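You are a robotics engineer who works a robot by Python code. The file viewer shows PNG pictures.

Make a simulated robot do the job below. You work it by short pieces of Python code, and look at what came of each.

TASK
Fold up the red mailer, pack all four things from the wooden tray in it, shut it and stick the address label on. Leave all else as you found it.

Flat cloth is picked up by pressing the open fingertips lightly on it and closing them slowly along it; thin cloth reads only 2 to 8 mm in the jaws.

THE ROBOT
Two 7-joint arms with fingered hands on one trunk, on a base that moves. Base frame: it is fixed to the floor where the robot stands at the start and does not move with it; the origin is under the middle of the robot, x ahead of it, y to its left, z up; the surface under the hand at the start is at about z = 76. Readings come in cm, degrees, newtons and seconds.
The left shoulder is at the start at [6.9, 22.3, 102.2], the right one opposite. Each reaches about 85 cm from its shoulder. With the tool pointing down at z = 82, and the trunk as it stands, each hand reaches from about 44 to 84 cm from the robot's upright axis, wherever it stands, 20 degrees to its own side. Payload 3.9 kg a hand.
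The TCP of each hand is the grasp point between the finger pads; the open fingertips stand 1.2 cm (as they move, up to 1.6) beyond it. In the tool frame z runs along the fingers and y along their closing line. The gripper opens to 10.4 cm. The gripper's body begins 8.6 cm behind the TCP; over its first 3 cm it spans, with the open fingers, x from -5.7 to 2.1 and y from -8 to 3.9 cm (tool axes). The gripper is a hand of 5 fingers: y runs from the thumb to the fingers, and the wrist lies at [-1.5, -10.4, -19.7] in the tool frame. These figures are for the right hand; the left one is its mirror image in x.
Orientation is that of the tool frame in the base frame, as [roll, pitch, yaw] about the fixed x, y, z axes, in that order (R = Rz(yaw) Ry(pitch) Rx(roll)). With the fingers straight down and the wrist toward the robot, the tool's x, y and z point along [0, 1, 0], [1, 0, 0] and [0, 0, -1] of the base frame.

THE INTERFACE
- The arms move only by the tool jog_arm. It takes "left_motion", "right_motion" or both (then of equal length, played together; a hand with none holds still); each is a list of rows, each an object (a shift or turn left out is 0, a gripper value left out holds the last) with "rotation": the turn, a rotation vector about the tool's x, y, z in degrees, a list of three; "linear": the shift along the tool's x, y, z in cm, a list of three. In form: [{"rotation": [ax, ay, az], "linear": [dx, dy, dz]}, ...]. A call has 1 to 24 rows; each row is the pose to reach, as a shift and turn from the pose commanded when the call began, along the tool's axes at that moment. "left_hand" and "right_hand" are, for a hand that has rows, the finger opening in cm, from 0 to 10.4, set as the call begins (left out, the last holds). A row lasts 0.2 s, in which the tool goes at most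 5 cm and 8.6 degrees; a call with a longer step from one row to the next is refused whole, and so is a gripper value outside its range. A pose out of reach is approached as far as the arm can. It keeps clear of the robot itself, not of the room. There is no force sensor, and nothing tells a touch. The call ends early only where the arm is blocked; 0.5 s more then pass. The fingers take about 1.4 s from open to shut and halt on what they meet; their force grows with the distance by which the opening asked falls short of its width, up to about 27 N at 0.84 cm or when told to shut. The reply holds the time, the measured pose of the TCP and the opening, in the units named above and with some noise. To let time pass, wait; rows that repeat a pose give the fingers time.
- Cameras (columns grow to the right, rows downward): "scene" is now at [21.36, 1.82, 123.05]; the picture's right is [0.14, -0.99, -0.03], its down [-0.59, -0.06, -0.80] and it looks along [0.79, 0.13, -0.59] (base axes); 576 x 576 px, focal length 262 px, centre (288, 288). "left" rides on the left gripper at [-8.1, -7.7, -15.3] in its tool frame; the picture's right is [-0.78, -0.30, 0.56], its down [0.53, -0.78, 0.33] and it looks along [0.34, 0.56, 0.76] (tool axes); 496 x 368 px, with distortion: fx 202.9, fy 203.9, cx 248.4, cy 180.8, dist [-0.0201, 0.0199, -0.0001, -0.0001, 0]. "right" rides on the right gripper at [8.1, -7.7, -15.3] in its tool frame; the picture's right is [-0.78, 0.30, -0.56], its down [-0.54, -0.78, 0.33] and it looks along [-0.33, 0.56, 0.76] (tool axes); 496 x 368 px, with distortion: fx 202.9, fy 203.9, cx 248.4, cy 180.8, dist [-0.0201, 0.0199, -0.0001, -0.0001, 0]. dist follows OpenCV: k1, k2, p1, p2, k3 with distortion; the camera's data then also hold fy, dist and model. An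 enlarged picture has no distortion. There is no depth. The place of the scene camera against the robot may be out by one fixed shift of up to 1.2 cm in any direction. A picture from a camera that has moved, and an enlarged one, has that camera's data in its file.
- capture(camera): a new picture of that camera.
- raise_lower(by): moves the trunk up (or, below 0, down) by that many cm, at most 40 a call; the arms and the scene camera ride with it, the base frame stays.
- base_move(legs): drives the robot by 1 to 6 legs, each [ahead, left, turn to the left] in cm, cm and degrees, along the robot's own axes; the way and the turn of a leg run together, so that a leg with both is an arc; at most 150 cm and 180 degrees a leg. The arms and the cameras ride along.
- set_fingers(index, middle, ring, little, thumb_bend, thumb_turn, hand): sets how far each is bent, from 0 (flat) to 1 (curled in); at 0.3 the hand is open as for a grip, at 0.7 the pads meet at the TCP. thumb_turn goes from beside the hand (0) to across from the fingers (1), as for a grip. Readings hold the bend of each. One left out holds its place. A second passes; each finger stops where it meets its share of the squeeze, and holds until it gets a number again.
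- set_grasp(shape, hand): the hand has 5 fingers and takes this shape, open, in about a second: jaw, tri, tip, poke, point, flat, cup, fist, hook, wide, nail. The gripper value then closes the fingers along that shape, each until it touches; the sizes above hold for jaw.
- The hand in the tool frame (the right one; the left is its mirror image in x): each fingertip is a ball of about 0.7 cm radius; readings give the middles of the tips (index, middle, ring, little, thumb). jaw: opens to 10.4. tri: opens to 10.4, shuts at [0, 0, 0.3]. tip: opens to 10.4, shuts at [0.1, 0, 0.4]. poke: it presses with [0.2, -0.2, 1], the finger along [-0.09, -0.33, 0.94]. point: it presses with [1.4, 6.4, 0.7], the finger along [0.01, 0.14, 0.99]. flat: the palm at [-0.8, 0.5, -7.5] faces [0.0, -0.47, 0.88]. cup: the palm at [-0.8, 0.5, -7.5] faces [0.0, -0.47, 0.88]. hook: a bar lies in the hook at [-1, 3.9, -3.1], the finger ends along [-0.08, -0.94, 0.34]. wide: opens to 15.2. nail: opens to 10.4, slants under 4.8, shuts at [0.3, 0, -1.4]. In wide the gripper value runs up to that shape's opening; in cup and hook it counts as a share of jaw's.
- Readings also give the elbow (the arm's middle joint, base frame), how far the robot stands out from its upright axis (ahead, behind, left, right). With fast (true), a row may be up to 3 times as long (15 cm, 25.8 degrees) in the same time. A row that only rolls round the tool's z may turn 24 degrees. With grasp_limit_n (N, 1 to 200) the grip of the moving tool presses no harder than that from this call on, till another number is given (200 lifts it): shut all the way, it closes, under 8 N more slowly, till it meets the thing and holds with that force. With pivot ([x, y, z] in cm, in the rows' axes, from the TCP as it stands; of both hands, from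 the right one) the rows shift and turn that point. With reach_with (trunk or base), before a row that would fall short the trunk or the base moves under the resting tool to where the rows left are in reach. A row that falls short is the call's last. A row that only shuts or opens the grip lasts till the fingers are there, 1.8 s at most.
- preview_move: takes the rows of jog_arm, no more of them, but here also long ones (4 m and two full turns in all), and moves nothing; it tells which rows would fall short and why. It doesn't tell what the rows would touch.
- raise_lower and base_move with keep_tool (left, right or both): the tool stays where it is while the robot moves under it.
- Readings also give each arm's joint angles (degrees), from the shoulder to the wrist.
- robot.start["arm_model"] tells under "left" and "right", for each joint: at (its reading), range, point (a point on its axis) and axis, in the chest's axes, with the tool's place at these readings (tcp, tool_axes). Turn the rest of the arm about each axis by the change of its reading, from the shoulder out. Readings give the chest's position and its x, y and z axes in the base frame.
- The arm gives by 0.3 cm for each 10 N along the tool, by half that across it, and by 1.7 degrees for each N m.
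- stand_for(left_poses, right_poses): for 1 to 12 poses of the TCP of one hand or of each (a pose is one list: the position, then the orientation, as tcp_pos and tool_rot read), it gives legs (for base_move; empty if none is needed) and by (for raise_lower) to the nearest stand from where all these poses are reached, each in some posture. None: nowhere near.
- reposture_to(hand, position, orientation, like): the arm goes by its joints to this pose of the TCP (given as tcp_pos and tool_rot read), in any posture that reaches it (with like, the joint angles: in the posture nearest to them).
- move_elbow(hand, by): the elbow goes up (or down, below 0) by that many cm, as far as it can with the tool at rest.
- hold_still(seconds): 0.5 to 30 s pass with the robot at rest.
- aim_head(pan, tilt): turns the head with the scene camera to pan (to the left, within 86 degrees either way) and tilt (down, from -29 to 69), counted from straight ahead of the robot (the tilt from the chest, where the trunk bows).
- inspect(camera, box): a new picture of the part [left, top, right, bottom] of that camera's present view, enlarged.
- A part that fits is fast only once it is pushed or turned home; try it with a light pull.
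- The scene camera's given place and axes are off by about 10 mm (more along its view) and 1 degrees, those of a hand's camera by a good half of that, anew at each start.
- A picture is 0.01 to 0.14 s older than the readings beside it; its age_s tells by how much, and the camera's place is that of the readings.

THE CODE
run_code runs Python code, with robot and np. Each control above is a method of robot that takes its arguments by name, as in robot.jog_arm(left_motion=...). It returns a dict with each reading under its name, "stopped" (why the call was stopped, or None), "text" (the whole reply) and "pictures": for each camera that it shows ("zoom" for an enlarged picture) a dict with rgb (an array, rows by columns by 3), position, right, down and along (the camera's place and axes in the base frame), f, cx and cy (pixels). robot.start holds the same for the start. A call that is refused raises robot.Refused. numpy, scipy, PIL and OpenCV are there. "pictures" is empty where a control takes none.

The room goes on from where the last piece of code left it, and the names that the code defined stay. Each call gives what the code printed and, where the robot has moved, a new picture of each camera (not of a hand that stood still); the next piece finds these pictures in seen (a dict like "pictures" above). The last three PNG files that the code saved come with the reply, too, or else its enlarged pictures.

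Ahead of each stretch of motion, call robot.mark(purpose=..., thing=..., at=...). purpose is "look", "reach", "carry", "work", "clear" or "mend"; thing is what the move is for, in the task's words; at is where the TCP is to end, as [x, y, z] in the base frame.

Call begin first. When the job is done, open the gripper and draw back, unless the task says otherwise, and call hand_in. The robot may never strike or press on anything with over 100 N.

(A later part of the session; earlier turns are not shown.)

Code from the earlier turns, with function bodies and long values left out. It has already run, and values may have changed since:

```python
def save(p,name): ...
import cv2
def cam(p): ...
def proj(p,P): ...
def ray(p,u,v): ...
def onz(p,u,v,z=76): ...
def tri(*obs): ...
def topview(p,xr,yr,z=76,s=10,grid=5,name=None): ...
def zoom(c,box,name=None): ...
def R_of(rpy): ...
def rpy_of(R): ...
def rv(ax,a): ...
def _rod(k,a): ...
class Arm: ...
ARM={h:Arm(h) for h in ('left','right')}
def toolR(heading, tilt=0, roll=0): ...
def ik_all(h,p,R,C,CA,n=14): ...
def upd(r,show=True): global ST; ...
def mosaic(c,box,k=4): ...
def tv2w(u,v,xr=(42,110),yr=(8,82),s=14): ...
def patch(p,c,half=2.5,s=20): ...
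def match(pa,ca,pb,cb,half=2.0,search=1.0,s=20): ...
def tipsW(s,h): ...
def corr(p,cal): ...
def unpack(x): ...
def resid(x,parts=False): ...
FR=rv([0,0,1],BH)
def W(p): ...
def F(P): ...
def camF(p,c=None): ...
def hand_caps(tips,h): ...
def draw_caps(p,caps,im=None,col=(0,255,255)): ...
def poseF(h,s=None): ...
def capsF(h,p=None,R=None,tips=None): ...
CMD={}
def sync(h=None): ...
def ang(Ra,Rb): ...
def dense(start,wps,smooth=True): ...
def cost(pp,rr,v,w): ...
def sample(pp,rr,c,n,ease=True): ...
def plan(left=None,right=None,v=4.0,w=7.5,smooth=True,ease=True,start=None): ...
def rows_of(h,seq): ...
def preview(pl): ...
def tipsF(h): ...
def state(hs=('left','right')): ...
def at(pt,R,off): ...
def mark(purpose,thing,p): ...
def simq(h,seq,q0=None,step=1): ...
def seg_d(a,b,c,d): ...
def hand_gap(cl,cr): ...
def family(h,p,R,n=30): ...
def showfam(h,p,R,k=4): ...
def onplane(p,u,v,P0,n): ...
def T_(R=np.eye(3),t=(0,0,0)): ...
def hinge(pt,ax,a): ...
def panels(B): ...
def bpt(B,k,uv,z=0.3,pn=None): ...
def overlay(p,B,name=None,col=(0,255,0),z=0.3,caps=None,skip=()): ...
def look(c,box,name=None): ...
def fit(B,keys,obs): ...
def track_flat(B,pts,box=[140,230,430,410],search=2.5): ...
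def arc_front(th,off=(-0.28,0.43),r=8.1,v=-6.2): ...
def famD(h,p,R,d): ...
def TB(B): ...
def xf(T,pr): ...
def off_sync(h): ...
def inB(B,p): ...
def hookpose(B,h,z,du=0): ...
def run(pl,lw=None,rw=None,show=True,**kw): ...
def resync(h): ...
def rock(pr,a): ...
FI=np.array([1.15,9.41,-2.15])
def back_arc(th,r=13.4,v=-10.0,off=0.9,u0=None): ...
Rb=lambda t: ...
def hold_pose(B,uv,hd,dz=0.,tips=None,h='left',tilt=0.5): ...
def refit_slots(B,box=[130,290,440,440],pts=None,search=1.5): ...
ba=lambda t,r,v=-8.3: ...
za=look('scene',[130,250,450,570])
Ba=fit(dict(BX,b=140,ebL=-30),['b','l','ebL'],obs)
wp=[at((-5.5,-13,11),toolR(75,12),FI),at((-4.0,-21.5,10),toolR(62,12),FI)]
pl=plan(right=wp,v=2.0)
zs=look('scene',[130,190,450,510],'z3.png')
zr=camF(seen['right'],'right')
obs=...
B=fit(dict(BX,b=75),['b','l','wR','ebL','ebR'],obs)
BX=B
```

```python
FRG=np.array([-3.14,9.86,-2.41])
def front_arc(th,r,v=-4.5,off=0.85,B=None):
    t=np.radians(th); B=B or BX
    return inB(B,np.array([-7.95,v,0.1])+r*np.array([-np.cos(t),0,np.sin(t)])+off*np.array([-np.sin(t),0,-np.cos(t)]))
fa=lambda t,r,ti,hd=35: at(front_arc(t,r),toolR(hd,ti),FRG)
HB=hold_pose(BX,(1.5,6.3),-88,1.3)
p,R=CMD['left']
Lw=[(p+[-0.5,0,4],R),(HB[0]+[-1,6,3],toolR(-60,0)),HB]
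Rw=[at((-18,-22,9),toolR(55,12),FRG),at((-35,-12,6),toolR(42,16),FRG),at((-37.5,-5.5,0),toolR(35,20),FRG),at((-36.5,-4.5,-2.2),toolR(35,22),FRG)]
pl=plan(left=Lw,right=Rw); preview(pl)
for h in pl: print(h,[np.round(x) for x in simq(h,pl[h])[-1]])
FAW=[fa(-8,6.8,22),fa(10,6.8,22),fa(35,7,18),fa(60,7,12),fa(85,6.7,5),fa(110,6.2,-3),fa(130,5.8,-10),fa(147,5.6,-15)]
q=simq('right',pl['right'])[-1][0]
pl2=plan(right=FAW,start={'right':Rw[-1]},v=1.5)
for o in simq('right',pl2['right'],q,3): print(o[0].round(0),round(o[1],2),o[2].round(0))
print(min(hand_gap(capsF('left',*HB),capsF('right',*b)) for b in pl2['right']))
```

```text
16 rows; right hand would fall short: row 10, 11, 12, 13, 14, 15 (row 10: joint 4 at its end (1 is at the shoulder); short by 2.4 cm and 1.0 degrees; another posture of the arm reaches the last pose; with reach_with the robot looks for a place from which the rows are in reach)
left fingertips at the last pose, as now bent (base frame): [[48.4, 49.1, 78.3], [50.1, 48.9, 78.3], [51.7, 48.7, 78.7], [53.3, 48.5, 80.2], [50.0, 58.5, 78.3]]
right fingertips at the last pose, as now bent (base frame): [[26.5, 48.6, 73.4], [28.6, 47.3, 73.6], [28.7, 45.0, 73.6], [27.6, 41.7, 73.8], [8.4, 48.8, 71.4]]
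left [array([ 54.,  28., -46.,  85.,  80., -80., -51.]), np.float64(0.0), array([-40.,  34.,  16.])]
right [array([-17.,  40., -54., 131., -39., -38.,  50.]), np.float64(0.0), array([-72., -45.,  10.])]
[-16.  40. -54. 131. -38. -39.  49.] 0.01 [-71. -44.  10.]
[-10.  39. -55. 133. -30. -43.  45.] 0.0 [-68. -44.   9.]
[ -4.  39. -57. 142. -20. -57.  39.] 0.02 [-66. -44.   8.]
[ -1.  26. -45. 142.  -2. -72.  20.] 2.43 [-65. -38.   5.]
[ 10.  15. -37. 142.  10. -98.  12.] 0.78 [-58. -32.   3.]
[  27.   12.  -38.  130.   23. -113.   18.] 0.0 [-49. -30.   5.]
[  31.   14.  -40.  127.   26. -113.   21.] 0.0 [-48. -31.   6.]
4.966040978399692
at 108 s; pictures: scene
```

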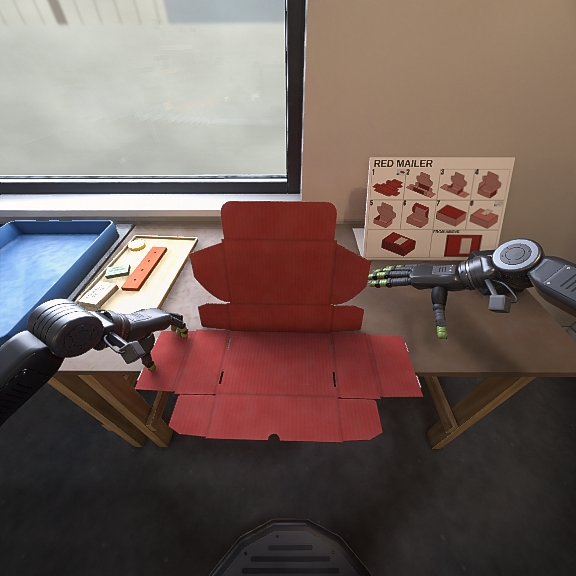

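```python
FLT=np.array([-5.49,7.56,-3.56])
fa=lambda t,r,ti,hd=76: at(front_arc(t,r,v=-6.5),toolR(hd,ti),FLT)
Rw=[at((-15,-25,10),toolR(66,12),FLT),at((-31,-19,8),toolR(72,15),FLT),at((-37,-12,2),toolR(76,20),FLT),at((-36.3,-7.5,-2.4),toolR(76,22),FLT)]
pl=plan(left=Lw,right=Rw); preview(pl)
for h in pl: print(h,[np.round(x) for x in simq(h,pl[h])[-1]])
FAW=[fa(-10,6.8,22),fa(10,6.8,22),fa(35,7,20),fa(60,7,17),fa(85,6.8,14),fa(110,6.5,10),fa(130,6.2,6),fa(147,6.2,3)]
q=simq('right',pl['right'])[-1][0]
pl2=plan(right=FAW,start={'right':Rw[-1]},v=1.5)
for o in simq('right',pl2['right'],q,3): print(o[0].round(0),round(o[1],2),o[2].round(0))
print(min(hand_gap(capsF('left',*HB),capsF('right',*b)) for b in pl2['right']))
r=preview({'right':pl['right'][::2]+pl2['right'][::2]})
```

```text
15 rows; every row is in reach
left fingertips at the last pose, as now bent (base frame): [[48.4, 49.1, 78.3], [50.1, 48.9, 78.3], [51.7, 48.7, 78.7], [53.3, 48.5, 80.2], [50.0, 58.5, 78.3]]
right fingertips at the last pose, as now bent (base frame): [[23.2, 46.5, 73.0], [25.7, 46.9, 73.2], [27.3, 45.2, 73.2], [28.6, 42.0, 73.4], [9.4, 34.8, 71.0]]
left [array([ 54.,  28., -46.,  85.,  80., -80., -51.]), np.float64(0.0), array([-40.,  34.,  16.])]
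right [array([ 34.,  64., -87., 123.,  69.,  -6., -37.]), np.float64(0.0), array([-55., -53.,  21.])]
[ 34.  63. -87. 122.  70.  -7. -36.] 0.01 [-54. -53.  20.]
[ 35.  61. -81. 123.  68. -12. -31.] 0.0 [-54. -52.  20.]
[ 34.  63. -74. 130.  62. -21. -21.] 0.01 [-54. -53.  21.]
[ 41.  63. -71. 131.  66. -31. -17.] 0.01 [-52. -53.  21.]
[ 48.  59. -69. 127.  72. -40. -18.] 0.01 [-49. -52.  21.]
[ 53.  53. -70. 119.  73. -49. -18.] 0.01 [-46. -50.  21.]
[ 54.  52. -70. 118.  73. -50. -18.] 0.01 [-46. -49.  21.]
6.303418483617863
17 rows; every row is in reach
right fingertips at the last pose, as now bent (base frame): [[37.7, 46.0, 78.9], [40.2, 46.4, 78.7], [41.9, 44.8, 79.1], [43.2, 41.8, 80.0], [24.0, 34.5, 82.2]]
at 108 s; pictures: scene
```

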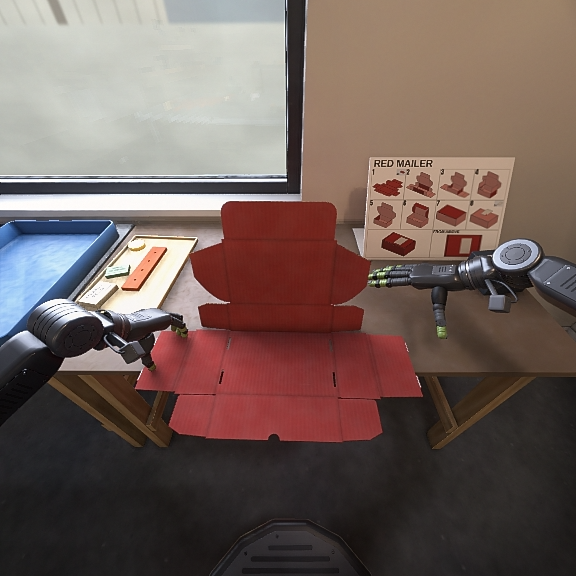

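```python
mark('reach','red mailer front wall',Rw[-1][0]); run(pl,lw=5); sync()
def press(h,depth,v=0.8,ids=(0,1,4)):
    dz=0.93-tipsF(h)[list(ids),2].mean()
    return (CMD[h][0]+[0,0,dz-depth],CMD[h][1])
run(plan(left=[press('left',0.8)],right=[fa(-14,6.8,22)],v=1.0))
BX,m=refit_slots(BX,box=[130,300,440,450],search=1.2,pts=[('base',(-4.2,-11.9)),('base',(4.2,-11.9)),('efL',(-14.2,19.65)),('iR',(7.3,-29.2)),('f',(-15.3,0)),('iL',(-7.3,29.1))]); overlay(m,BX,'z1.png');
```

```text
left t 112.7 F [-16.91   6.76   2.72] err [-0.15  0.09  0.12] 0.2 deg w 4.99 q [53.2, 27.6, -45.6, 85.6, 79.3, -80.5, -50.5] elbowF [-40.  34.  16.]
   tipsF [[-17.53, 3.56, 2.33], [-15.77, 3.54, 2.3], [-14.17, 3.48, 2.67], [-12.53, 3.36, 3.89], [-16.95, 10.09, 2.35]] tool [[-0.66, 3.19, 0.4], [1.1, 3.23, 0.43], [2.7, 3.31, 0.06], [4.34, 3.46, -1.16], [0.0, -3.33, 0.35]]
right t 112.7 F [-42.96 -11.66  -8.81] err [ 0.04  0.02 -0.28] 0.3 deg w 16.72 q [58.3, 61.5, -117.7, 122.2, 104.5, 8.0, -66.6] elbowF [-49. -52.  24.]
   tipsF [[-42.1, -3.67, -3.1], [-39.57, -2.97, -2.94], [-37.91, -4.44, -2.87], [-36.26, -7.5, -2.66], [-54.46, -16.84, -5.15]] tool [[1.11, 9.52, -2.32], [-1.17, 10.78, -1.98], [-3.14, 9.86, -2.41], [-5.49, 7.56, -3.56], [9.87, -5.89, -6.37]]
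left t 114.6 F [-16.93   6.56   1.39] err [-0.02 -0.2   0.87] 0.2 deg w 4.95 q [52.3, 27.1, -46.0, 84.3, 78.7, -79.2, -52.0] elbowF [-40.  34.  16.]
   tipsF [[-17.47, 3.55, 1.04], [-15.79, 3.34, 0.98], [-14.19, 3.28, 1.35], [-12.55, 3.15, 2.58], [-16.95, 9.93, 1.01]] tool [[-0.58, 3.0, 0.36], [1.1, 3.23, 0.43], [2.7, 3.31, 0.06], [4.34, 3.46, -1.16], [0.01, -3.37, 0.36]]
right t 114.6 F [-39.77  -9.95  -8.43] err [-0.19 -0.    0.07] 0.3 deg w 16.72 q [63.0, 56.8, -117.9, 119.0, 110.3, 6.5, -66.6] elbowF [-46. -51.  24.]
   tipsF [[-38.98, -1.97, -2.7], [-36.45, -1.25, -2.54], [-34.78, -2.7, -2.49], [-33.11, -5.75, -2.28], [-51.23, -15.24, -4.77]] tool [[1.11, 9.52, -2.32], [-1.17, 10.78, -1.98], [-3.14, 9.86, -2.41], [-5.49, 7.56, -3.56], [9.87, -5.89, -6.37]]
fit {'u': -18.43, 'v': 0.44, 'yaw': -1.28} res [0.03 0.03 0.06 0.03 0.03 0.03]
at 115 s; pictures: scene, right, left, z1.png
```

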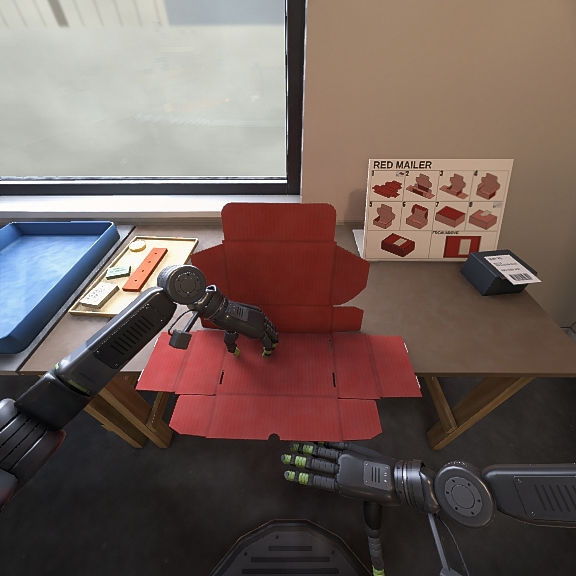

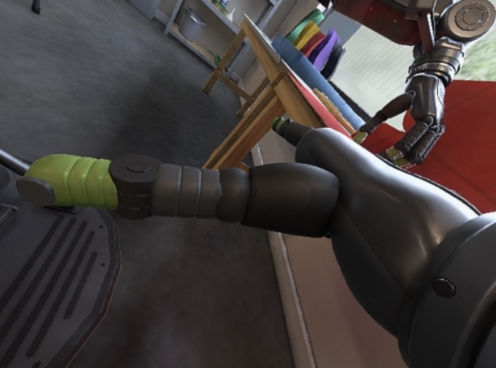

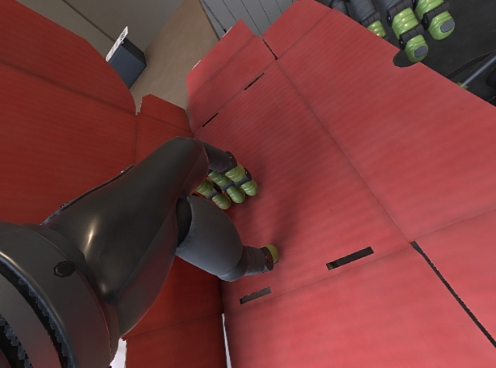

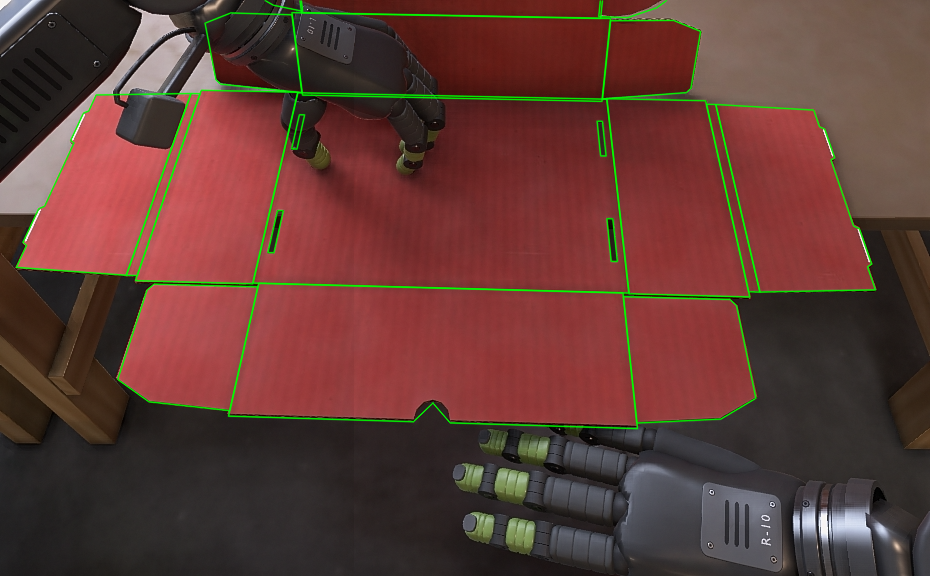

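```python
FAW=[fa(10,6.8,22),fa(35,7,20),fa(60,7,17),fa(85,6.8,14),fa(110,6.5,10),fa(130,6.3,6),fa(149,6.3,3)]
pl=plan(right=FAW,v=1.4); preview(pl)
mark('work','red mailer front wall',FAW[-1][0]); run(pl); state(['left'])
za=look('scene',[170,280,400,510]); overlay(za,dict(BX,f=146),'z1.png');
```

```text
16 rows; right hand would fall short: row 14, 15, 16 (row 14: joint 3, 5 at its end (1 is at the shoulder); short by 1.1 cm and 3.0 degrees; another posture of the arm reaches the last pose; with reach_with the robot looks for a place from which the rows are in reach)
right fingertips at the last pose, as now bent (base frame): [[37.9, 46.1, 79.1], [40.4, 46.4, 78.8], [42.0, 44.8, 79.2], [43.4, 41.8, 80.1], [24.2, 34.5, 82.3]]
EXTRA ['right hand out of reach, approached as far as the arm can: row 14 (row 14: joint 3, 5 at its end (1 is at the shoulder); short by 1.2 cm and 3.0 degrees)']
right t 118.0 F [-31.51 -11.09   1.64] err [-2.84  0.72  1.51] 6.4 deg w 16.72 q [113.2, 41.3, -147.1, 123.9, 156.8, 4.5, -78.9] elbowF [-38. -45.  41.]
   tipsF [[-30.54, -2.05, 5.46], [-28.03, -1.31, 5.34], [-26.33, -2.71, 5.62], [-24.87, -5.56, 6.4], [-42.71, -15.49, 6.92]] tool [[1.11, 9.52, -2.32], [-1.17, 10.78, -1.98], [-3.14, 9.86, -2.41], [-5.22, 7.58, -3.56], [9.87, -5.89, -6.37]]
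left t 118.0 F [-16.87   6.51   1.42] err [ 0.04 -0.25  0.9 ] 0.4 deg w 4.88 q [52.3, 27.2, -45.8, 84.4, 78.8, -79.2, -51.8] elbowF [-40.  34.  16.]
   tipsF [[-17.43, 3.32, 0.89], [-15.78, 3.24, 1.06], [-14.12, 3.24, 1.4], [-12.49, 3.13, 2.63], [-16.91, 9.86, 1.06]] tool [[-0.61, 3.18, 0.56], [1.04, 3.29, 0.4], [2.7, 3.31, 0.06], [4.34, 3.46, -1.16], [0.0, -3.35, 0.32]]
at 118 s; pictures: scene, right, z1.png
```

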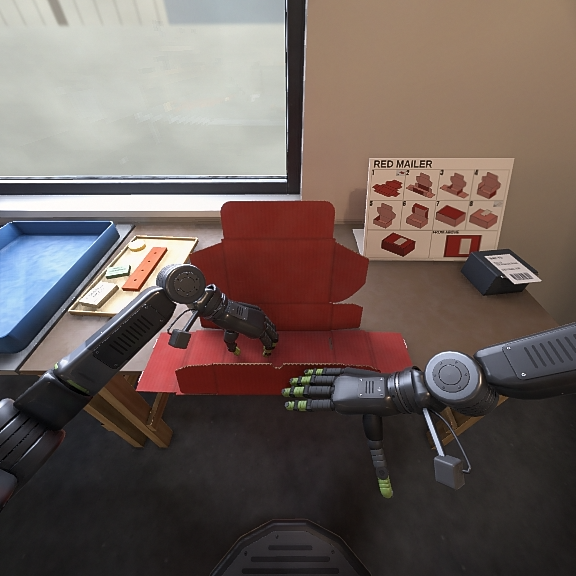

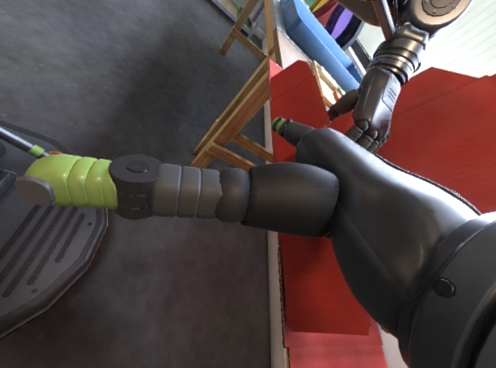

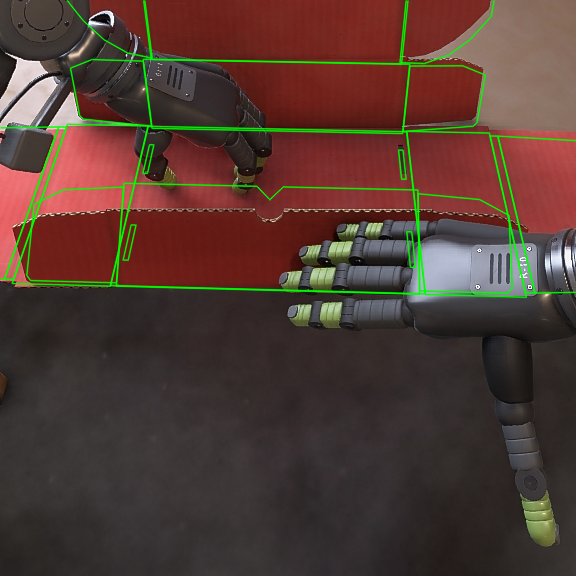

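```python
resync('right')
def elbow_walk(h,q,p,R,dirn=-1,n=40):
    C=np.array(ST['chest position']); CA=np.array(ST['chest axes']).T; a=ARM[h]; q=np.array(q,float); out=[]
    for i in range(n):
        pc,Rc,P,A=a.fk(q,True); J=np.vstack([np.cross(A,pc-P).T,20*A.T]); nv=np.linalg.svd(J)[2][-1]
        dz=(CA@(a.fk(q+nv,True)[2][3]-P[3]))[2]; q2=q+nv*np.sign(dz)*dirn*8
        q,e=a.ik(CA.T@(W(p)-C),CA.T@FR@R,q2,marg=0); out.append((q.round(0),round(e,2),F(C+CA@a.fk(q,True)[2][3]).round(0)))
    return out
for o in elbow_walk('right',ST['right_joint angles'],*CMD['right'])[::4]: print(o)
C=np.array(ST['chest position']); CA=np.array(ST['chest axes']).T
A=ARM['right'].fk(ST['right_joint angles'],True)[3]; print('j6 axis F',(FR.T@CA@A[5]).round(2))
p,R=CMD['right']; print(rpy_of(R), rpy_of(toolR(76,10)))
```

```text
(array([ 113.,   41., -146.,  124.,  162.,    4.,  -85.]), np.float64(0.0), array([-38., -45.,  41.]))
(array([ 112.,   42., -145.,  124.,  175.,    4.,  -98.]), np.float64(0.02), array([-38., -46.,  40.]))
(array([ 113.,   42., -146.,  124.,  164.,    4.,  -86.]), np.float64(0.0), array([-38., -46.,  41.]))
(array([ 112.,   42., -146.,  124.,  170.,    4.,  -92.]), np.float64(0.01), array([-38., -46.,  41.]))
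(array([ 112.,   42., -145.,  124.,  175.,    4.,  -98.]), np.float64(0.02), array([-38., -46.,  40.]))
(array([ 113.,   42., -146.,  124.,  164.,    4.,  -86.]), np.float64(0.0), array([-38., -46.,  41.]))
(array([ 112.,   42., -146.,  124.,  170.,    4.,  -92.]), np.float64(0.01), array([-38., -46.,  41.]))
(array([ 112.,   42., -145.,  124.,  175.,    4.,  -98.]), np.float64(0.02), array([-38., -46.,  40.]))
(array([ 113.,   42., -146.,  124.,  164.,    4.,  -86.]), np.float64(0.0), array([-38., -46.,  41.]))
(array([ 112.,   42., -146.,  124.,  170.,    4.,  -92.]), np.float64(0.01), array([-38., -46.,  41.]))
j6 axis F [ 0.04 -0.7  -0.71]
[170.7          0.3        166.79055598] [1.70000000e+02 1.27222187e-14 1.66000000e+02]
at 118 s; pictures: none, as the robot has not moved
```

```python
tipL=tipsF('right')[3]; ax6=FR.T@CA@A[5]
tgt=at(tipL,rv(ax6,-8)@R,ST['right_fingertips'][3]); pl=plan(right=[tgt],w=3)
print([ (o[0].round(0),round(o[1],2)) for o in simq('right',pl['right'])]); r=preview(pl)
if 'every row' in r['text']:
    mark('mend','red mailer front wall',tgt[0]); run(pl)
    if ST['right_joint angles'][5]<-2:
        r=upd(robot.move_elbow(hand='right',by=-18),False); print(r['stopped']); state(['right'])
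```

```text
[(array([ 112.,   42., -145.,  122.,  119.,   -2.,  -41.]), np.float64(0.02)), (array([ 108.,   46., -138.,  120.,  118.,  -10.,  -43.]), np.float64(0.01)), (array([ 104.,   49., -132.,  118.,  121.,  -17.,  -46.]), np.float64(0.0)), (array([ 104.,   49., -132.,  118.,  121.,  -17.,  -46.]), np.float64(0.0))]
3 rows; every row is in reach
right fingertips at the last pose, as now bent (base frame): [[35.0, 46.1, 81.9], [37.4, 46.8, 81.5], [39.2, 45.3, 81.6], [40.7, 42.5, 82.3], [22.7, 33.0, 84.8]]
right t 119.1 F [-31.21 -11.75   2.32] err [0.15 0.01 0.  ] 0.3 deg w 16.72 q [113.7, 41.8, -144.5, 118.2, 157.3, -10.5, -77.8] elbowF [-38. -45.  41.]
   tipsF [[-30.76, -2.61, 6.0], [-28.36, -1.63, 5.62], [-26.51, -2.85, 5.73], [-24.64, -5.52, 6.38], [-41.32, -17.16, 8.73]] tool [[1.11, 9.52, -2.32], [-1.17, 10.78, -1.98], [-3.14, 9.86, -2.41], [-5.28, 7.6, -3.58], [9.87, -5.89, -6.37]]
None
right t 121.7 F [-31.2  -11.71   2.21] err [ 0.16  0.05 -0.11] 0.4 deg w 16.72 q [57.8, 55.3, -73.7, 117.8, 90.4, -47.6, -30.2] elbowF [-46. -50.  23.]
   tipsF [[-30.73, -2.57, 5.87], [-28.33, -1.59, 5.48], [-26.49, -2.81, 5.6], [-24.62, -5.49, 6.24], [-41.31, -17.09, 8.65]] tool [[1.11, 9.52, -2.32], [-1.17, 10.78, -1.98], [-3.14, 9.86, -2.41], [-5.28, 7.6, -3.58], [9.87, -5.89, -6.37]]
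at 122 s; pictures: scene, right
```

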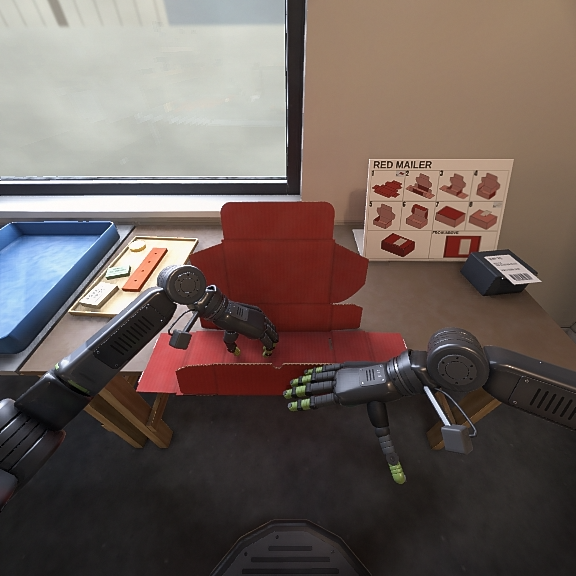

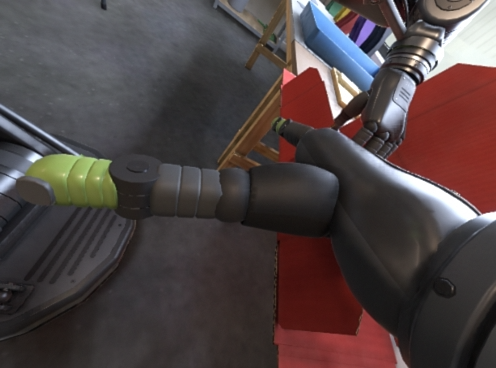

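```python
def check(pl):
    n=len(next(iter(pl.values()))); idx=np.unique(np.linspace(0,n-1,min(n,24)).round().astype(int))
    r=robot.preview_move(**{h+'_motion':rows_of(h,[pl[h][i] for i in idx]) for h in pl})
    if 'every row is in reach' not in r['text']: print(r['text'][:600]); raise RuntimeError('preview')
def go(left=None,right=None,lw=None,rw=None,v=4.0,w=7.5,show=True,smooth=True,**kw):
    pl=plan(left=left,right=right,v=v,w=w,smooth=smooth); check(pl); r=run(pl,lw=lw,rw=rw,show=show,**kw)
    if 'out of reach' in r['text']: raise RuntimeError('short')
    return r
FAW=[fa(130,6.4,5,79),fa(142,6.4,3,78),fa(155,6.4,3,78)]
mark('work','red mailer front wall',FAW[-1][0]); go(right=FAW,v=1.0); upd(robot.hold_still(seconds=1),False); state(['left'])
za=look('scene',[170,280,400,510]); overlay(za,dict(BX,f=146),'z1.png');
```

```text
right t 123.7 F [-27.93 -12.07  -0.07] err [ 0.05 -0.    0.3 ] 1.7 deg w 16.72 q [58.0, 52.4, -75.4, 115.1, 77.7, -46.1, -23.7] elbowF [-45. -49.  23.]
   tipsF [[-27.18, -2.7, 2.92], [-24.68, -1.91, 2.71], [-23.0, -3.18, 3.22], [-21.52, -5.83, 4.38], [-38.99, -16.25, 5.66]] tool [[1.11, 9.52, -2.32], [-1.17, 10.78, -1.98], [-3.09, 9.91, -2.52], [-5.1, 7.71, -3.8], [9.87, -5.89, -6.37]]
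left t 124.7 F [-16.88   6.52   1.36] err [ 0.03 -0.24  0.84] 0.4 deg w 5.06 q [52.3, 27.1, -45.9, 84.1, 78.7, -79.1, -52.4] elbowF [-40.  34.  16.]
   tipsF [[-17.47, 3.27, 0.96], [-15.79, 3.23, 0.99], [-14.15, 3.24, 1.34], [-12.51, 3.12, 2.57], [-16.79, 9.81, 1.04]] tool [[-0.63, 3.24, 0.41], [1.05, 3.3, 0.4], [2.7, 3.31, 0.06], [4.34, 3.46, -1.16], [0.12, -3.29, 0.29]]
at 125 s; pictures: scene, right, z1.png
```

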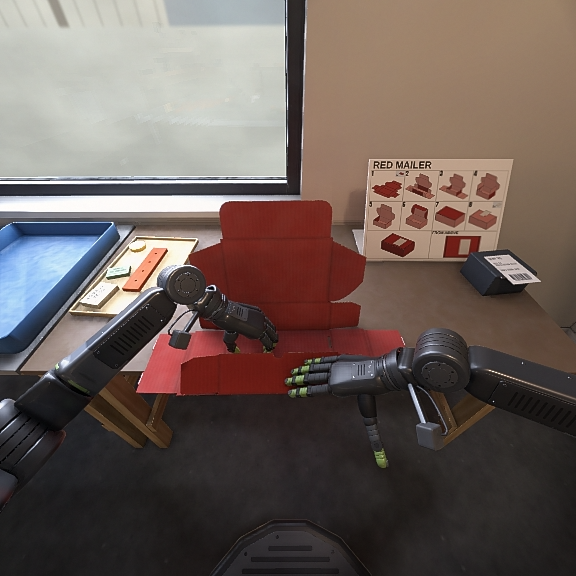

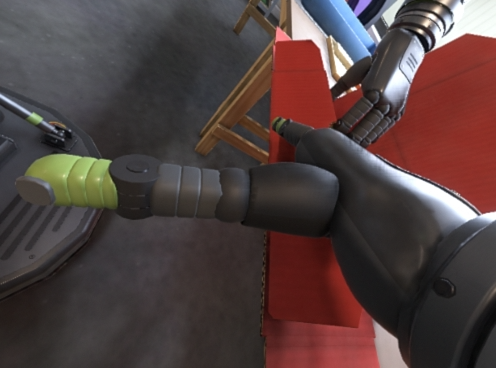

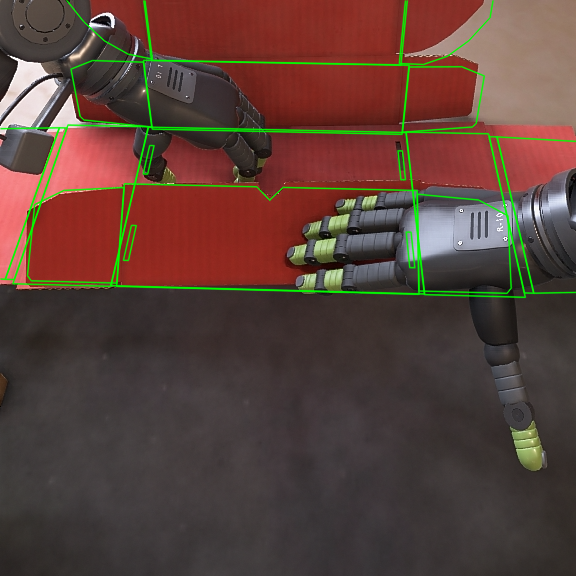

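```python
BX=dict(BX,f=77)
FI=np.array([1.11,9.52,-2.32])
wp=[fa(125,6.8,4,78),fa(95,7.5,2,76),at((-33,-13,10.5),toolR(66,-15),FI),at((-31.5,-17.5,12),toolR(55,-35),FI)]
mark('reach','red mailer right front ear',wp[-1][0]); go(right=wp,v=2.6)
upd(robot.set_grasp(shape='point',hand='right'),False); print(ST['right_bend'],ST['right_fingertips'])
upd(robot.set_fingers(hand='right',index=0.0),False); print(ST['right_bend']); resync('right'); state(['right'])
zs=look('scene',[150,250,430,530],'z1.png')
```

```text
right t 128.5 F [-35.46 -25.47  15.52] err [ 0.37  0.14 -0.04] 0.5 deg w 16.72 q [82.9, 58.4, -70.0, 130.4, 90.8, -99.8, 16.5] elbowF [-44. -51.  32.]
   tipsF [[-31.13, -17.38, 11.9], [-28.79, -18.02, 10.88], [-27.55, -19.66, 11.84], [-26.3, -21.96, 13.94], [-44.14, -20.7, 24.15]] tool [[1.11, 9.52, -2.32], [-1.17, 10.78, -1.98], [-3.13, 9.71, -2.4], [-5.47, 7.55, -3.45], [9.87, -5.89, -6.37]]
[0.26, 0.96, 0.96, 0.95, 0.97, 0.62] [[1.43, 6.34, 0.07], [-0.94, -0.87, -5.21], [-2.55, -1.17, -5.6], [-3.83, -0.98, -6.14], [2.05, 2.47, -1.93]]
[0.17, 1.0, 1.0, 1.0, 0.99, 0.87]
right t 130.8 F [-35.47 -25.46  15.53] err [0. 0. 0.] 0.0 deg w 3.46 q [82.9, 58.4, -70.0, 130.4, 90.8, -99.8, 16.5] elbowF [-44. -51.  32.]
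   tipsF [[-32.5, -19.66, 11.6], [-33.01, -23.84, 20.61], [-31.79, -24.59, 21.25], [-30.67, -25.11, 21.58], [-34.52, -21.13, 15.9]] tool [[0.9, 7.54, -0.54], [-1.06, -0.71, -5.74], [-2.49, -1.01, -6.31], [-3.7, -1.02, -6.72], [1.72, 3.12, -2.67]]
at 131 s; pictures: scene, right, z1.png
```

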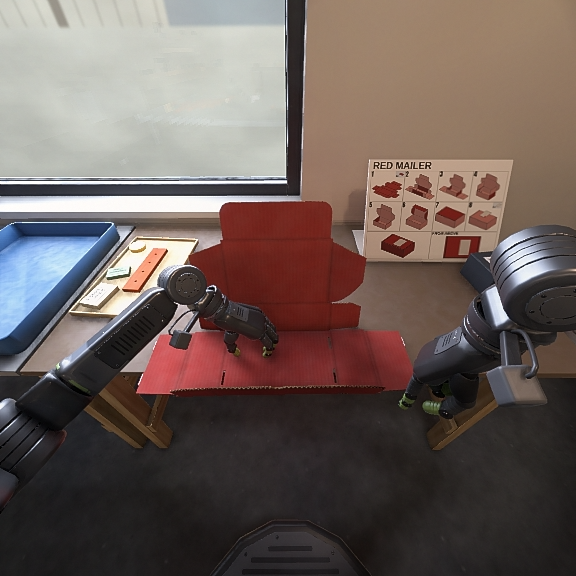

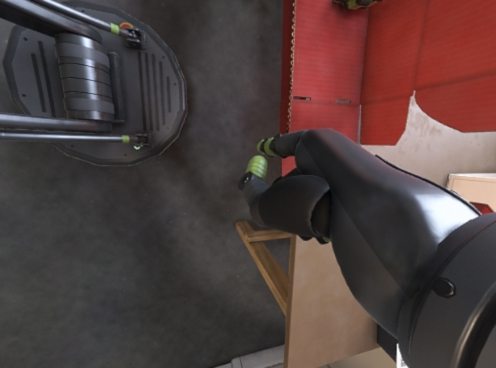

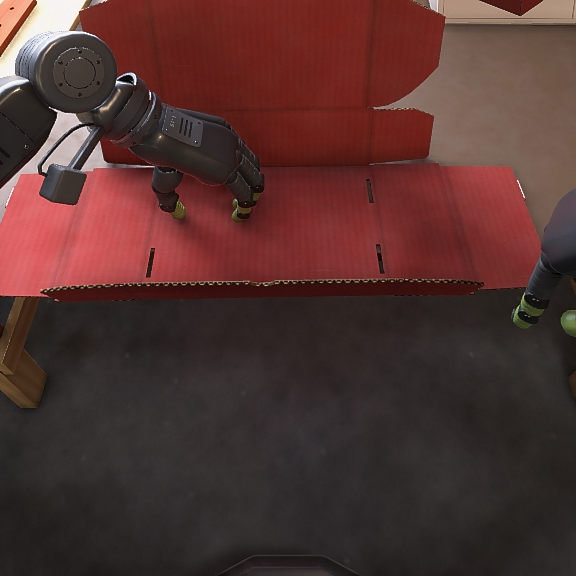

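```python
r=robot.capture(camera='right'); print([k for k in r.keys()]); 
zr=camF(r['pictures']['right'],'right')
obs=[(zs,'base',(4.2,-11.9),(370,191)),(zs,'base',(-4.2,-11.9),(380,259)),(zs,'base',(-4.2,11.9),(151,262)),(zs,'iR',(7.3,-29.15),(514,167)),(zs,'iL',(7.3,29.15),(16,175)),(zs,'efL',(-14.2,19.65,0.15),(40,291)),(zs,'efR',(-14.2,-19.65,0.15),(484,284)),(zs,'f',(-15.2,0,0.15),(263,285)),(zs,'ebR',(14.2,-19.65),(434,116)),(zs,'b',(15.95,-11.5),(372,107)),(zs,'wR',(28.1,-18.6),(445,15))]
BX=fit(BX,['u','v','yaw','f','b','wR','ebR'],obs); overlay(zs,BX,'z1.png'); overlay(zr,BX,'z2.png'); zoom('scene',[380,330,500,450],'z3.png');
```

```text
['stopped', 'text', 'taken', 'pictures']
fit {'u': -18.01, 'v': 0.22, 'yaw': 1.21, 'f': 73.69, 'b': 72.65, 'wR': 20.09, 'ebR': -8.47} res [0.06 0.08 0.14 0.36 0.61 0.15 0.04 0.04 0.03 0.58 0.01]
at 131 s; pictures: z1.png, z2.png, z3.png
```

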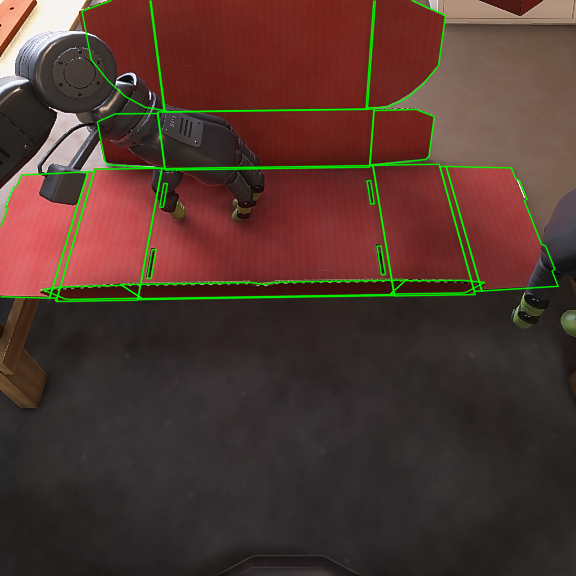

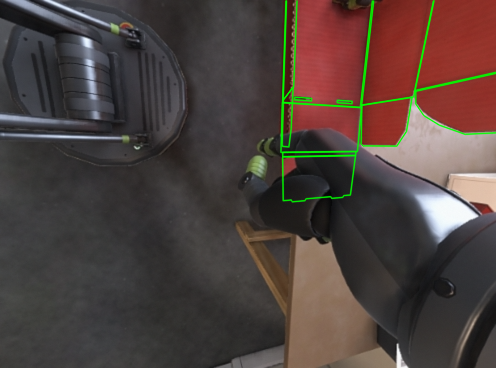

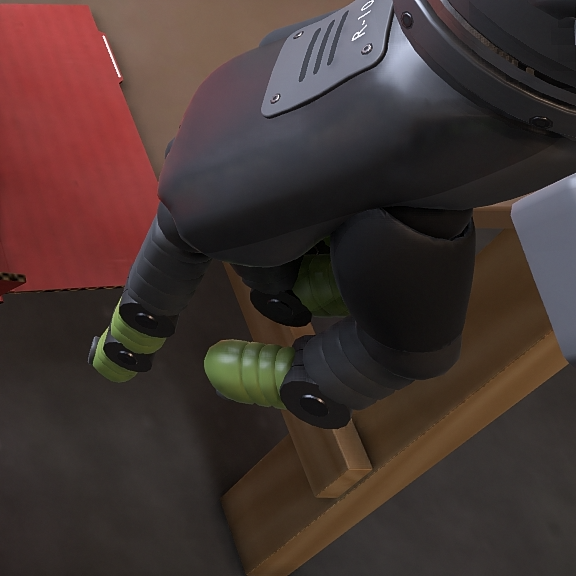

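```python
upd(robot.set_fingers(hand='right',index=0.0,thumb_bend=0.5,thumb_turn=0.2),False); print(ST['right_bend']); state(['right']); zoom('scene',[380,330,540,490],'z3.png');
```

```text
[0.0, 1.0, 1.0, 1.0, 0.37, 0.6]
right t 132.1 F [-35.48 -25.46  15.53] err [-0.01 -0.    0.  ] 0.0 deg w 12.12 q [82.9, 58.4, -70.0, 130.4, 90.8, -99.8, 16.5] elbowF [-44. -51.  32.]
   tipsF [[-31.16, -17.29, 11.92], [-33.02, -23.84, 20.61], [-31.8, -24.6, 21.25], [-30.68, -25.11, 21.58], [-41.29, -23.68, 18.17]] tool [[1.17, 9.57, -2.37], [-1.06, -0.71, -5.74], [-2.49, -1.01, -6.31], [-3.7, -1.02, -6.72], [5.78, -3.06, -1.05]]
at 132 s; pictures: scene, right, z3.png
```

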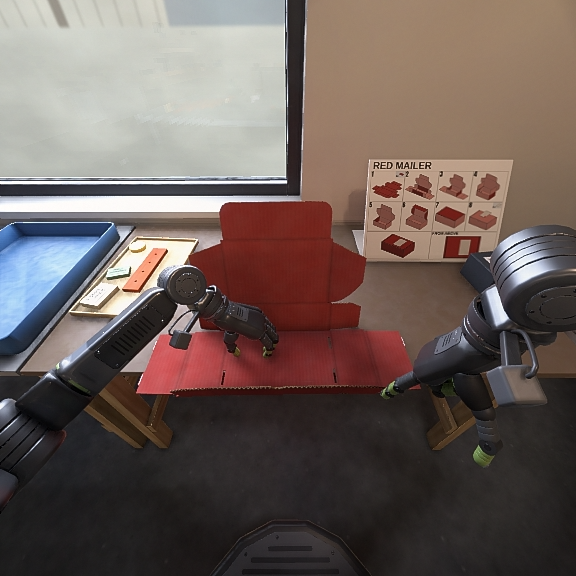

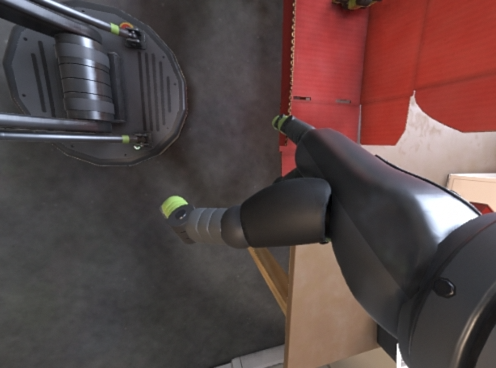

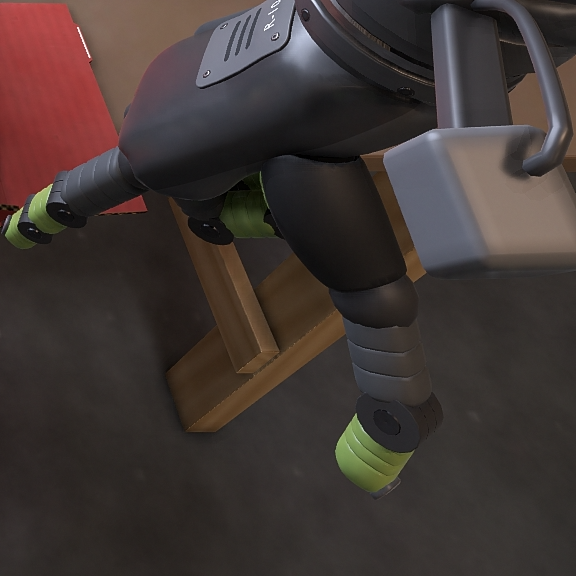

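```python
from matplotlib.path import Path as MPath
```

```text
Traceback (most recent call last):
  File "code66", line 2, in <module>
    from matplotlib.path import Path as MPath
ModuleNotFoundError: No module named 'matplotlib'
at 132 s; pictures: none, as the robot has not moved
```

```python
def mir(h,a): return np.array(a,float)*([1,1,1] if h=='right' else [-1,1,1])
FI=np.array([1.17,9.57,-2.37]); FD=np.array([0.03,0.86,0.51])
def finger_pts(h): return [(mir(h,FI-FD*s),0.72 if s<1.5 else 0.92) for s in np.arange(0,8.1,0.5)]
def touch(B,k,ab,R,h,side=-1,pts=None,gap=0.):
    # pose in which the finger just touches panel k from outside (side -1) or inside (+1), its tip over the point ab
    T,poly=panels(B)[k]; pts=pts or finger_pts(h); n=T[:3,2]*side; z0=0 if side<0 else 0.3
    tip=(T@np.array([ab[0],ab[1],z0,1]))[:3]; p=tip-R@pts[0][0]; Ti=np.linalg.inv(T); need=0; cnt=np.array(poly,'f4')
    for q,r in pts:
        l=(Ti@np.r_[p+R@q,1])[:3]; d2=max(0,-cv2.pointPolygonTest(cnt,(float(l[0]),float(l[1])),True))
        if d2<r: need=max(need,np.sqrt(r*r-d2*d2)-(l[2]-z0)*side)
    return (p+n*(need+gap),R)
Re=toolR(55,-40)
def ear_f(phi,f,n='R',h='right',R=Re,gap=0,hh=4.3,r=5.6):
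    s=1 if n=='L' else -1
    return touch(dict(BX,f=f,**{'ef'+n:phi}),'ef'+n,(-7.95-hh,s*(12.25+r)),R,h,gap=gap)
wp=[ear_f(-8,74,gap=1.0,hh=7.5),ear_f(-5,74,gap=0.5)]+[ear_f(a,f) for a,f in ((20,77),(45,78),(70,77),(95,73),(115,69),(135,65),(152,62))]
for p,R in wp: print((p+R@FI).round(1))
mark('work','red mailer right front ear',wp[-1][0]); go(right=wp,v=1.6); state(['left'])
za=look('scene',[220,290,420,490]); overlay(za,dict(BX,f=62,efR=150),'z1.png'); zoom('left',[230,0,478,184],'z2.png');
```

```text
[-30.1 -17.6   6.7]
[-29.  -17.7   3.6]
[-25.6 -17.8   4.6]
[-23.2 -16.7   5.1]
[-21.8 -14.8   5.5]
[-21.5 -12.5   5.9]
[-22.2 -10.5   6.1]
[-23.4  -8.8   6. ]
[-24.8  -7.6   5.5]
right t 136.3 F [-28.83 -15.8    9.91] err [ 0.11 -0.24  0.03] 0.6 deg w 11.97 q [80.2, 33.5, -77.5, 109.5, 80.4, -101.0, 19.9] elbowF [-35. -41.  28.]
   tipsF [[-25.2, -8.36, 5.43], [-26.12, -13.84, 14.74], [-24.88, -14.56, 15.37], [-23.64, -14.97, 15.62], [-35.19, -9.15, 14.5]] tool [[1.37, 9.12, -1.87], [-1.06, -0.71, -5.74], [-2.49, -1.01, -6.31], [-3.74, -0.88, -6.75], [9.05, -1.66, -4.62]]
left t 136.3 F [-16.87   6.68   1.36] err [ 0.04 -0.09  0.84] 0.4 deg w 4.94 q [52.3, 27.1, -45.8, 84.1, 79.1, -79.3, -52.3] elbowF [-40.  34.  16.]
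   tipsF [[-17.44, 3.5, 0.92], [-15.71, 3.46, 0.98], [-14.15, 3.38, 1.33], [-12.5, 3.26, 2.54], [-16.9, 9.99, 0.95]] tool [[-0.59, 3.17, 0.47], [1.14, 3.22, 0.41], [2.7, 3.31, 0.06], [4.34, 3.46, -1.16], [-0.01, -3.32, 0.37]]
at 137 s; pictures: scene, right, z1.png, z2.png
```

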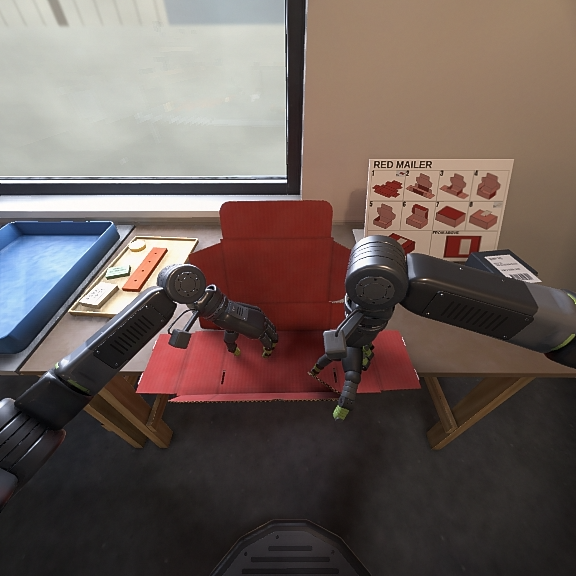

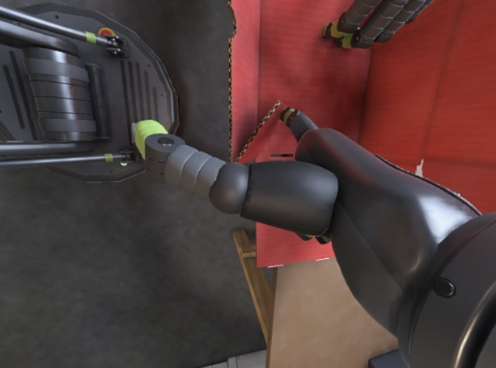

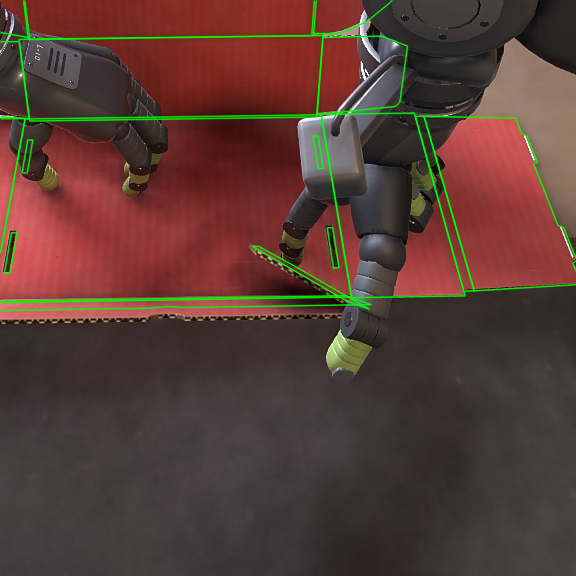

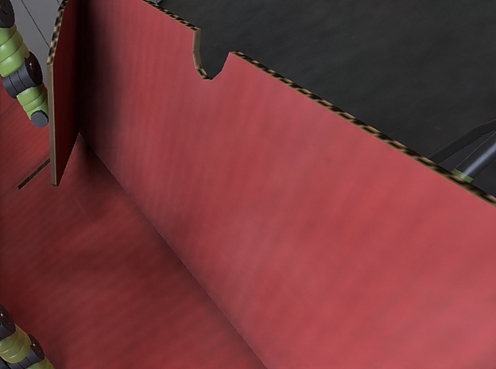

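```python
zr=camF(seen['right'],'right'); zl=look('left',[230,0,478,184])
Ba=fit(dict(BX,f=58,efR=145),['f','efR'],[(za,'efR',(-14.2,-19.65,0.15),(250,247)),(za,'f',(-15.2,0,0.15),(170,316)),(zr,'efR',(-14.2,-19.65,0.15),(279,101)),(zl,'f',(-15.0,0,0.15),(208,77))])
wp=[ear_f(120,66,hh=5),ear_f(85,72,hh=7.5,gap=0.3),at((-19.5,-15.5,11.5),Re,FI)]
mark('clear','red mailer right front ear',wp[-1][0]); go(right=wp,v=2)
zs=look('scene',[220,290,420,490],'z1.png'); zl=look('left',[230,0,478,184],'z2.png');
```

```text
fit {'f': 59.94, 'efR': 151.15} res [0.57 0.15 0.09 0.14]
right t 139.9 F [-23.75 -23.63  15.65] err [-0.12 -0.21 -0.19] 0.5 deg w 12.57 q [89.7, 41.8, -77.6, 100.7, 87.7, -102.6, 4.0] elbowF [-37. -45.  33.]
   tipsF [[-19.48, -15.45, 11.29], [-21.05, -21.65, 20.48], [-19.8, -22.36, 21.11], [-18.55, -22.76, 21.36], [-30.14, -17.0, 20.24]] tool [[1.23, 9.79, -2.61], [-1.06, -0.71, -5.74], [-2.49, -1.01, -6.31], [-3.74, -0.88, -6.75], [9.05, -1.66, -4.62]]
at 140 s; pictures: scene, right, z1.png, z2.png
```

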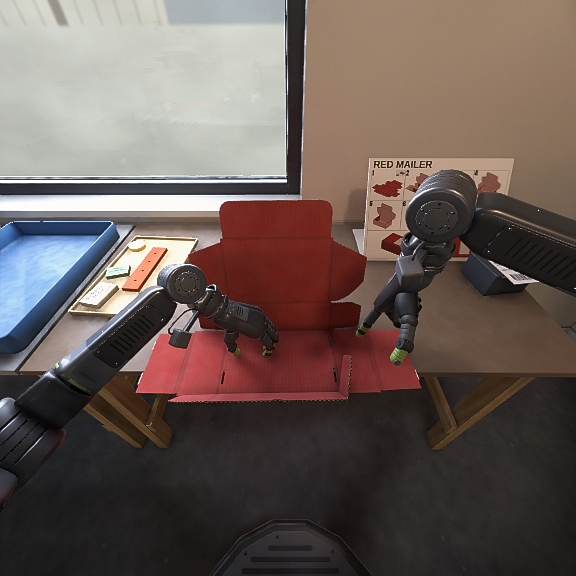

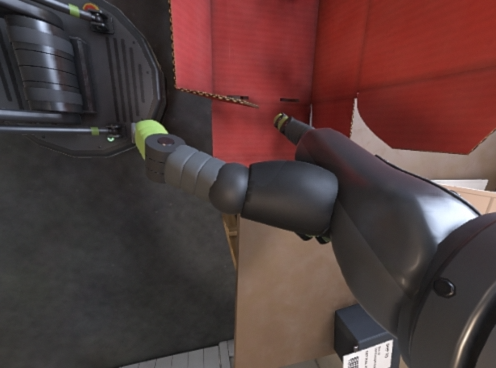

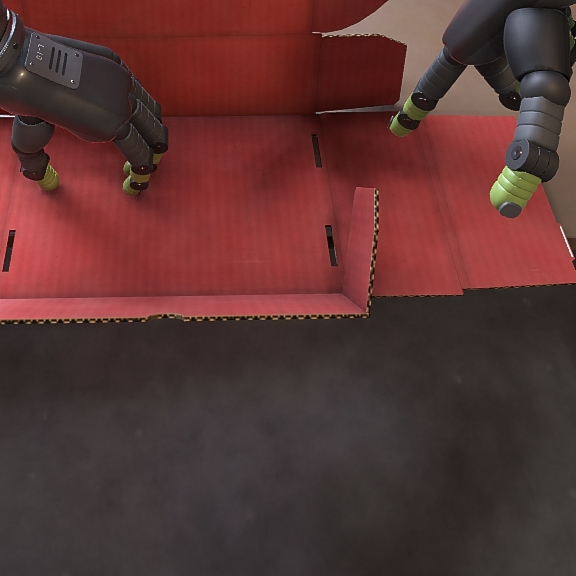

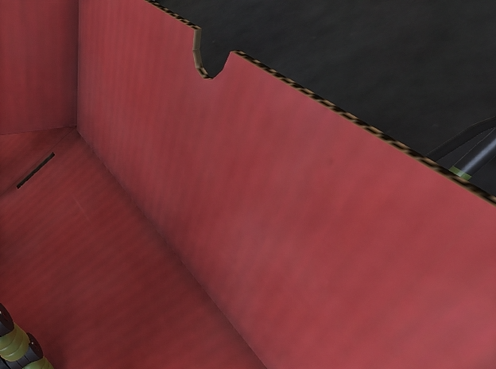

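```python
zr=camF(seen['right'],'right')
obs=[(zs,'efR',(-14.2,-19.65,0.15),(377,189)),(zs,'f',(-15.2,0,0.15),(168,316)),(zs,'f',(-16.05,-12.25,0.15),(368,315)),(zs,'efR',(-8.6,-19.65,0.15),(356,187)),(zl,'f',(-15.0,0,0.15),(208,77)),(zl,'f',(-16.05,1.1,0.15),(233,54)),(zs,'base',(4.2,-11.9),(317,151)),(zs,'base',(-4.2,-11.9),(331,245)),(zs,'base',(-4.2,11.9),(9,250)),(zl,'base',(-4.2,-11.9),(36,171)),(zs,'ebR',(14.2,-19.65,0.15),(406,43)),(zs,'b',(15.95,-12.25),(322,34))]
BX=fit(dict(BX,f=58,efR=80),['u','v','yaw','f','efR','b','ebR'],obs); overlay(zs,BX,'z1.png'); overlay(zr,BX,'z2.png');
```

```text
fit {'u': -17.85, 'v': 0.26, 'yaw': 1.03, 'f': 57.95, 'efR': 79.88, 'b': 73.34, 'ebR': -8.91} res [0.11 0.1  0.08 0.13 0.03 0.09 0.11 0.02 0.06 0.11 0.04 0.01]
at 140 s; pictures: z1.png, z2.png
```

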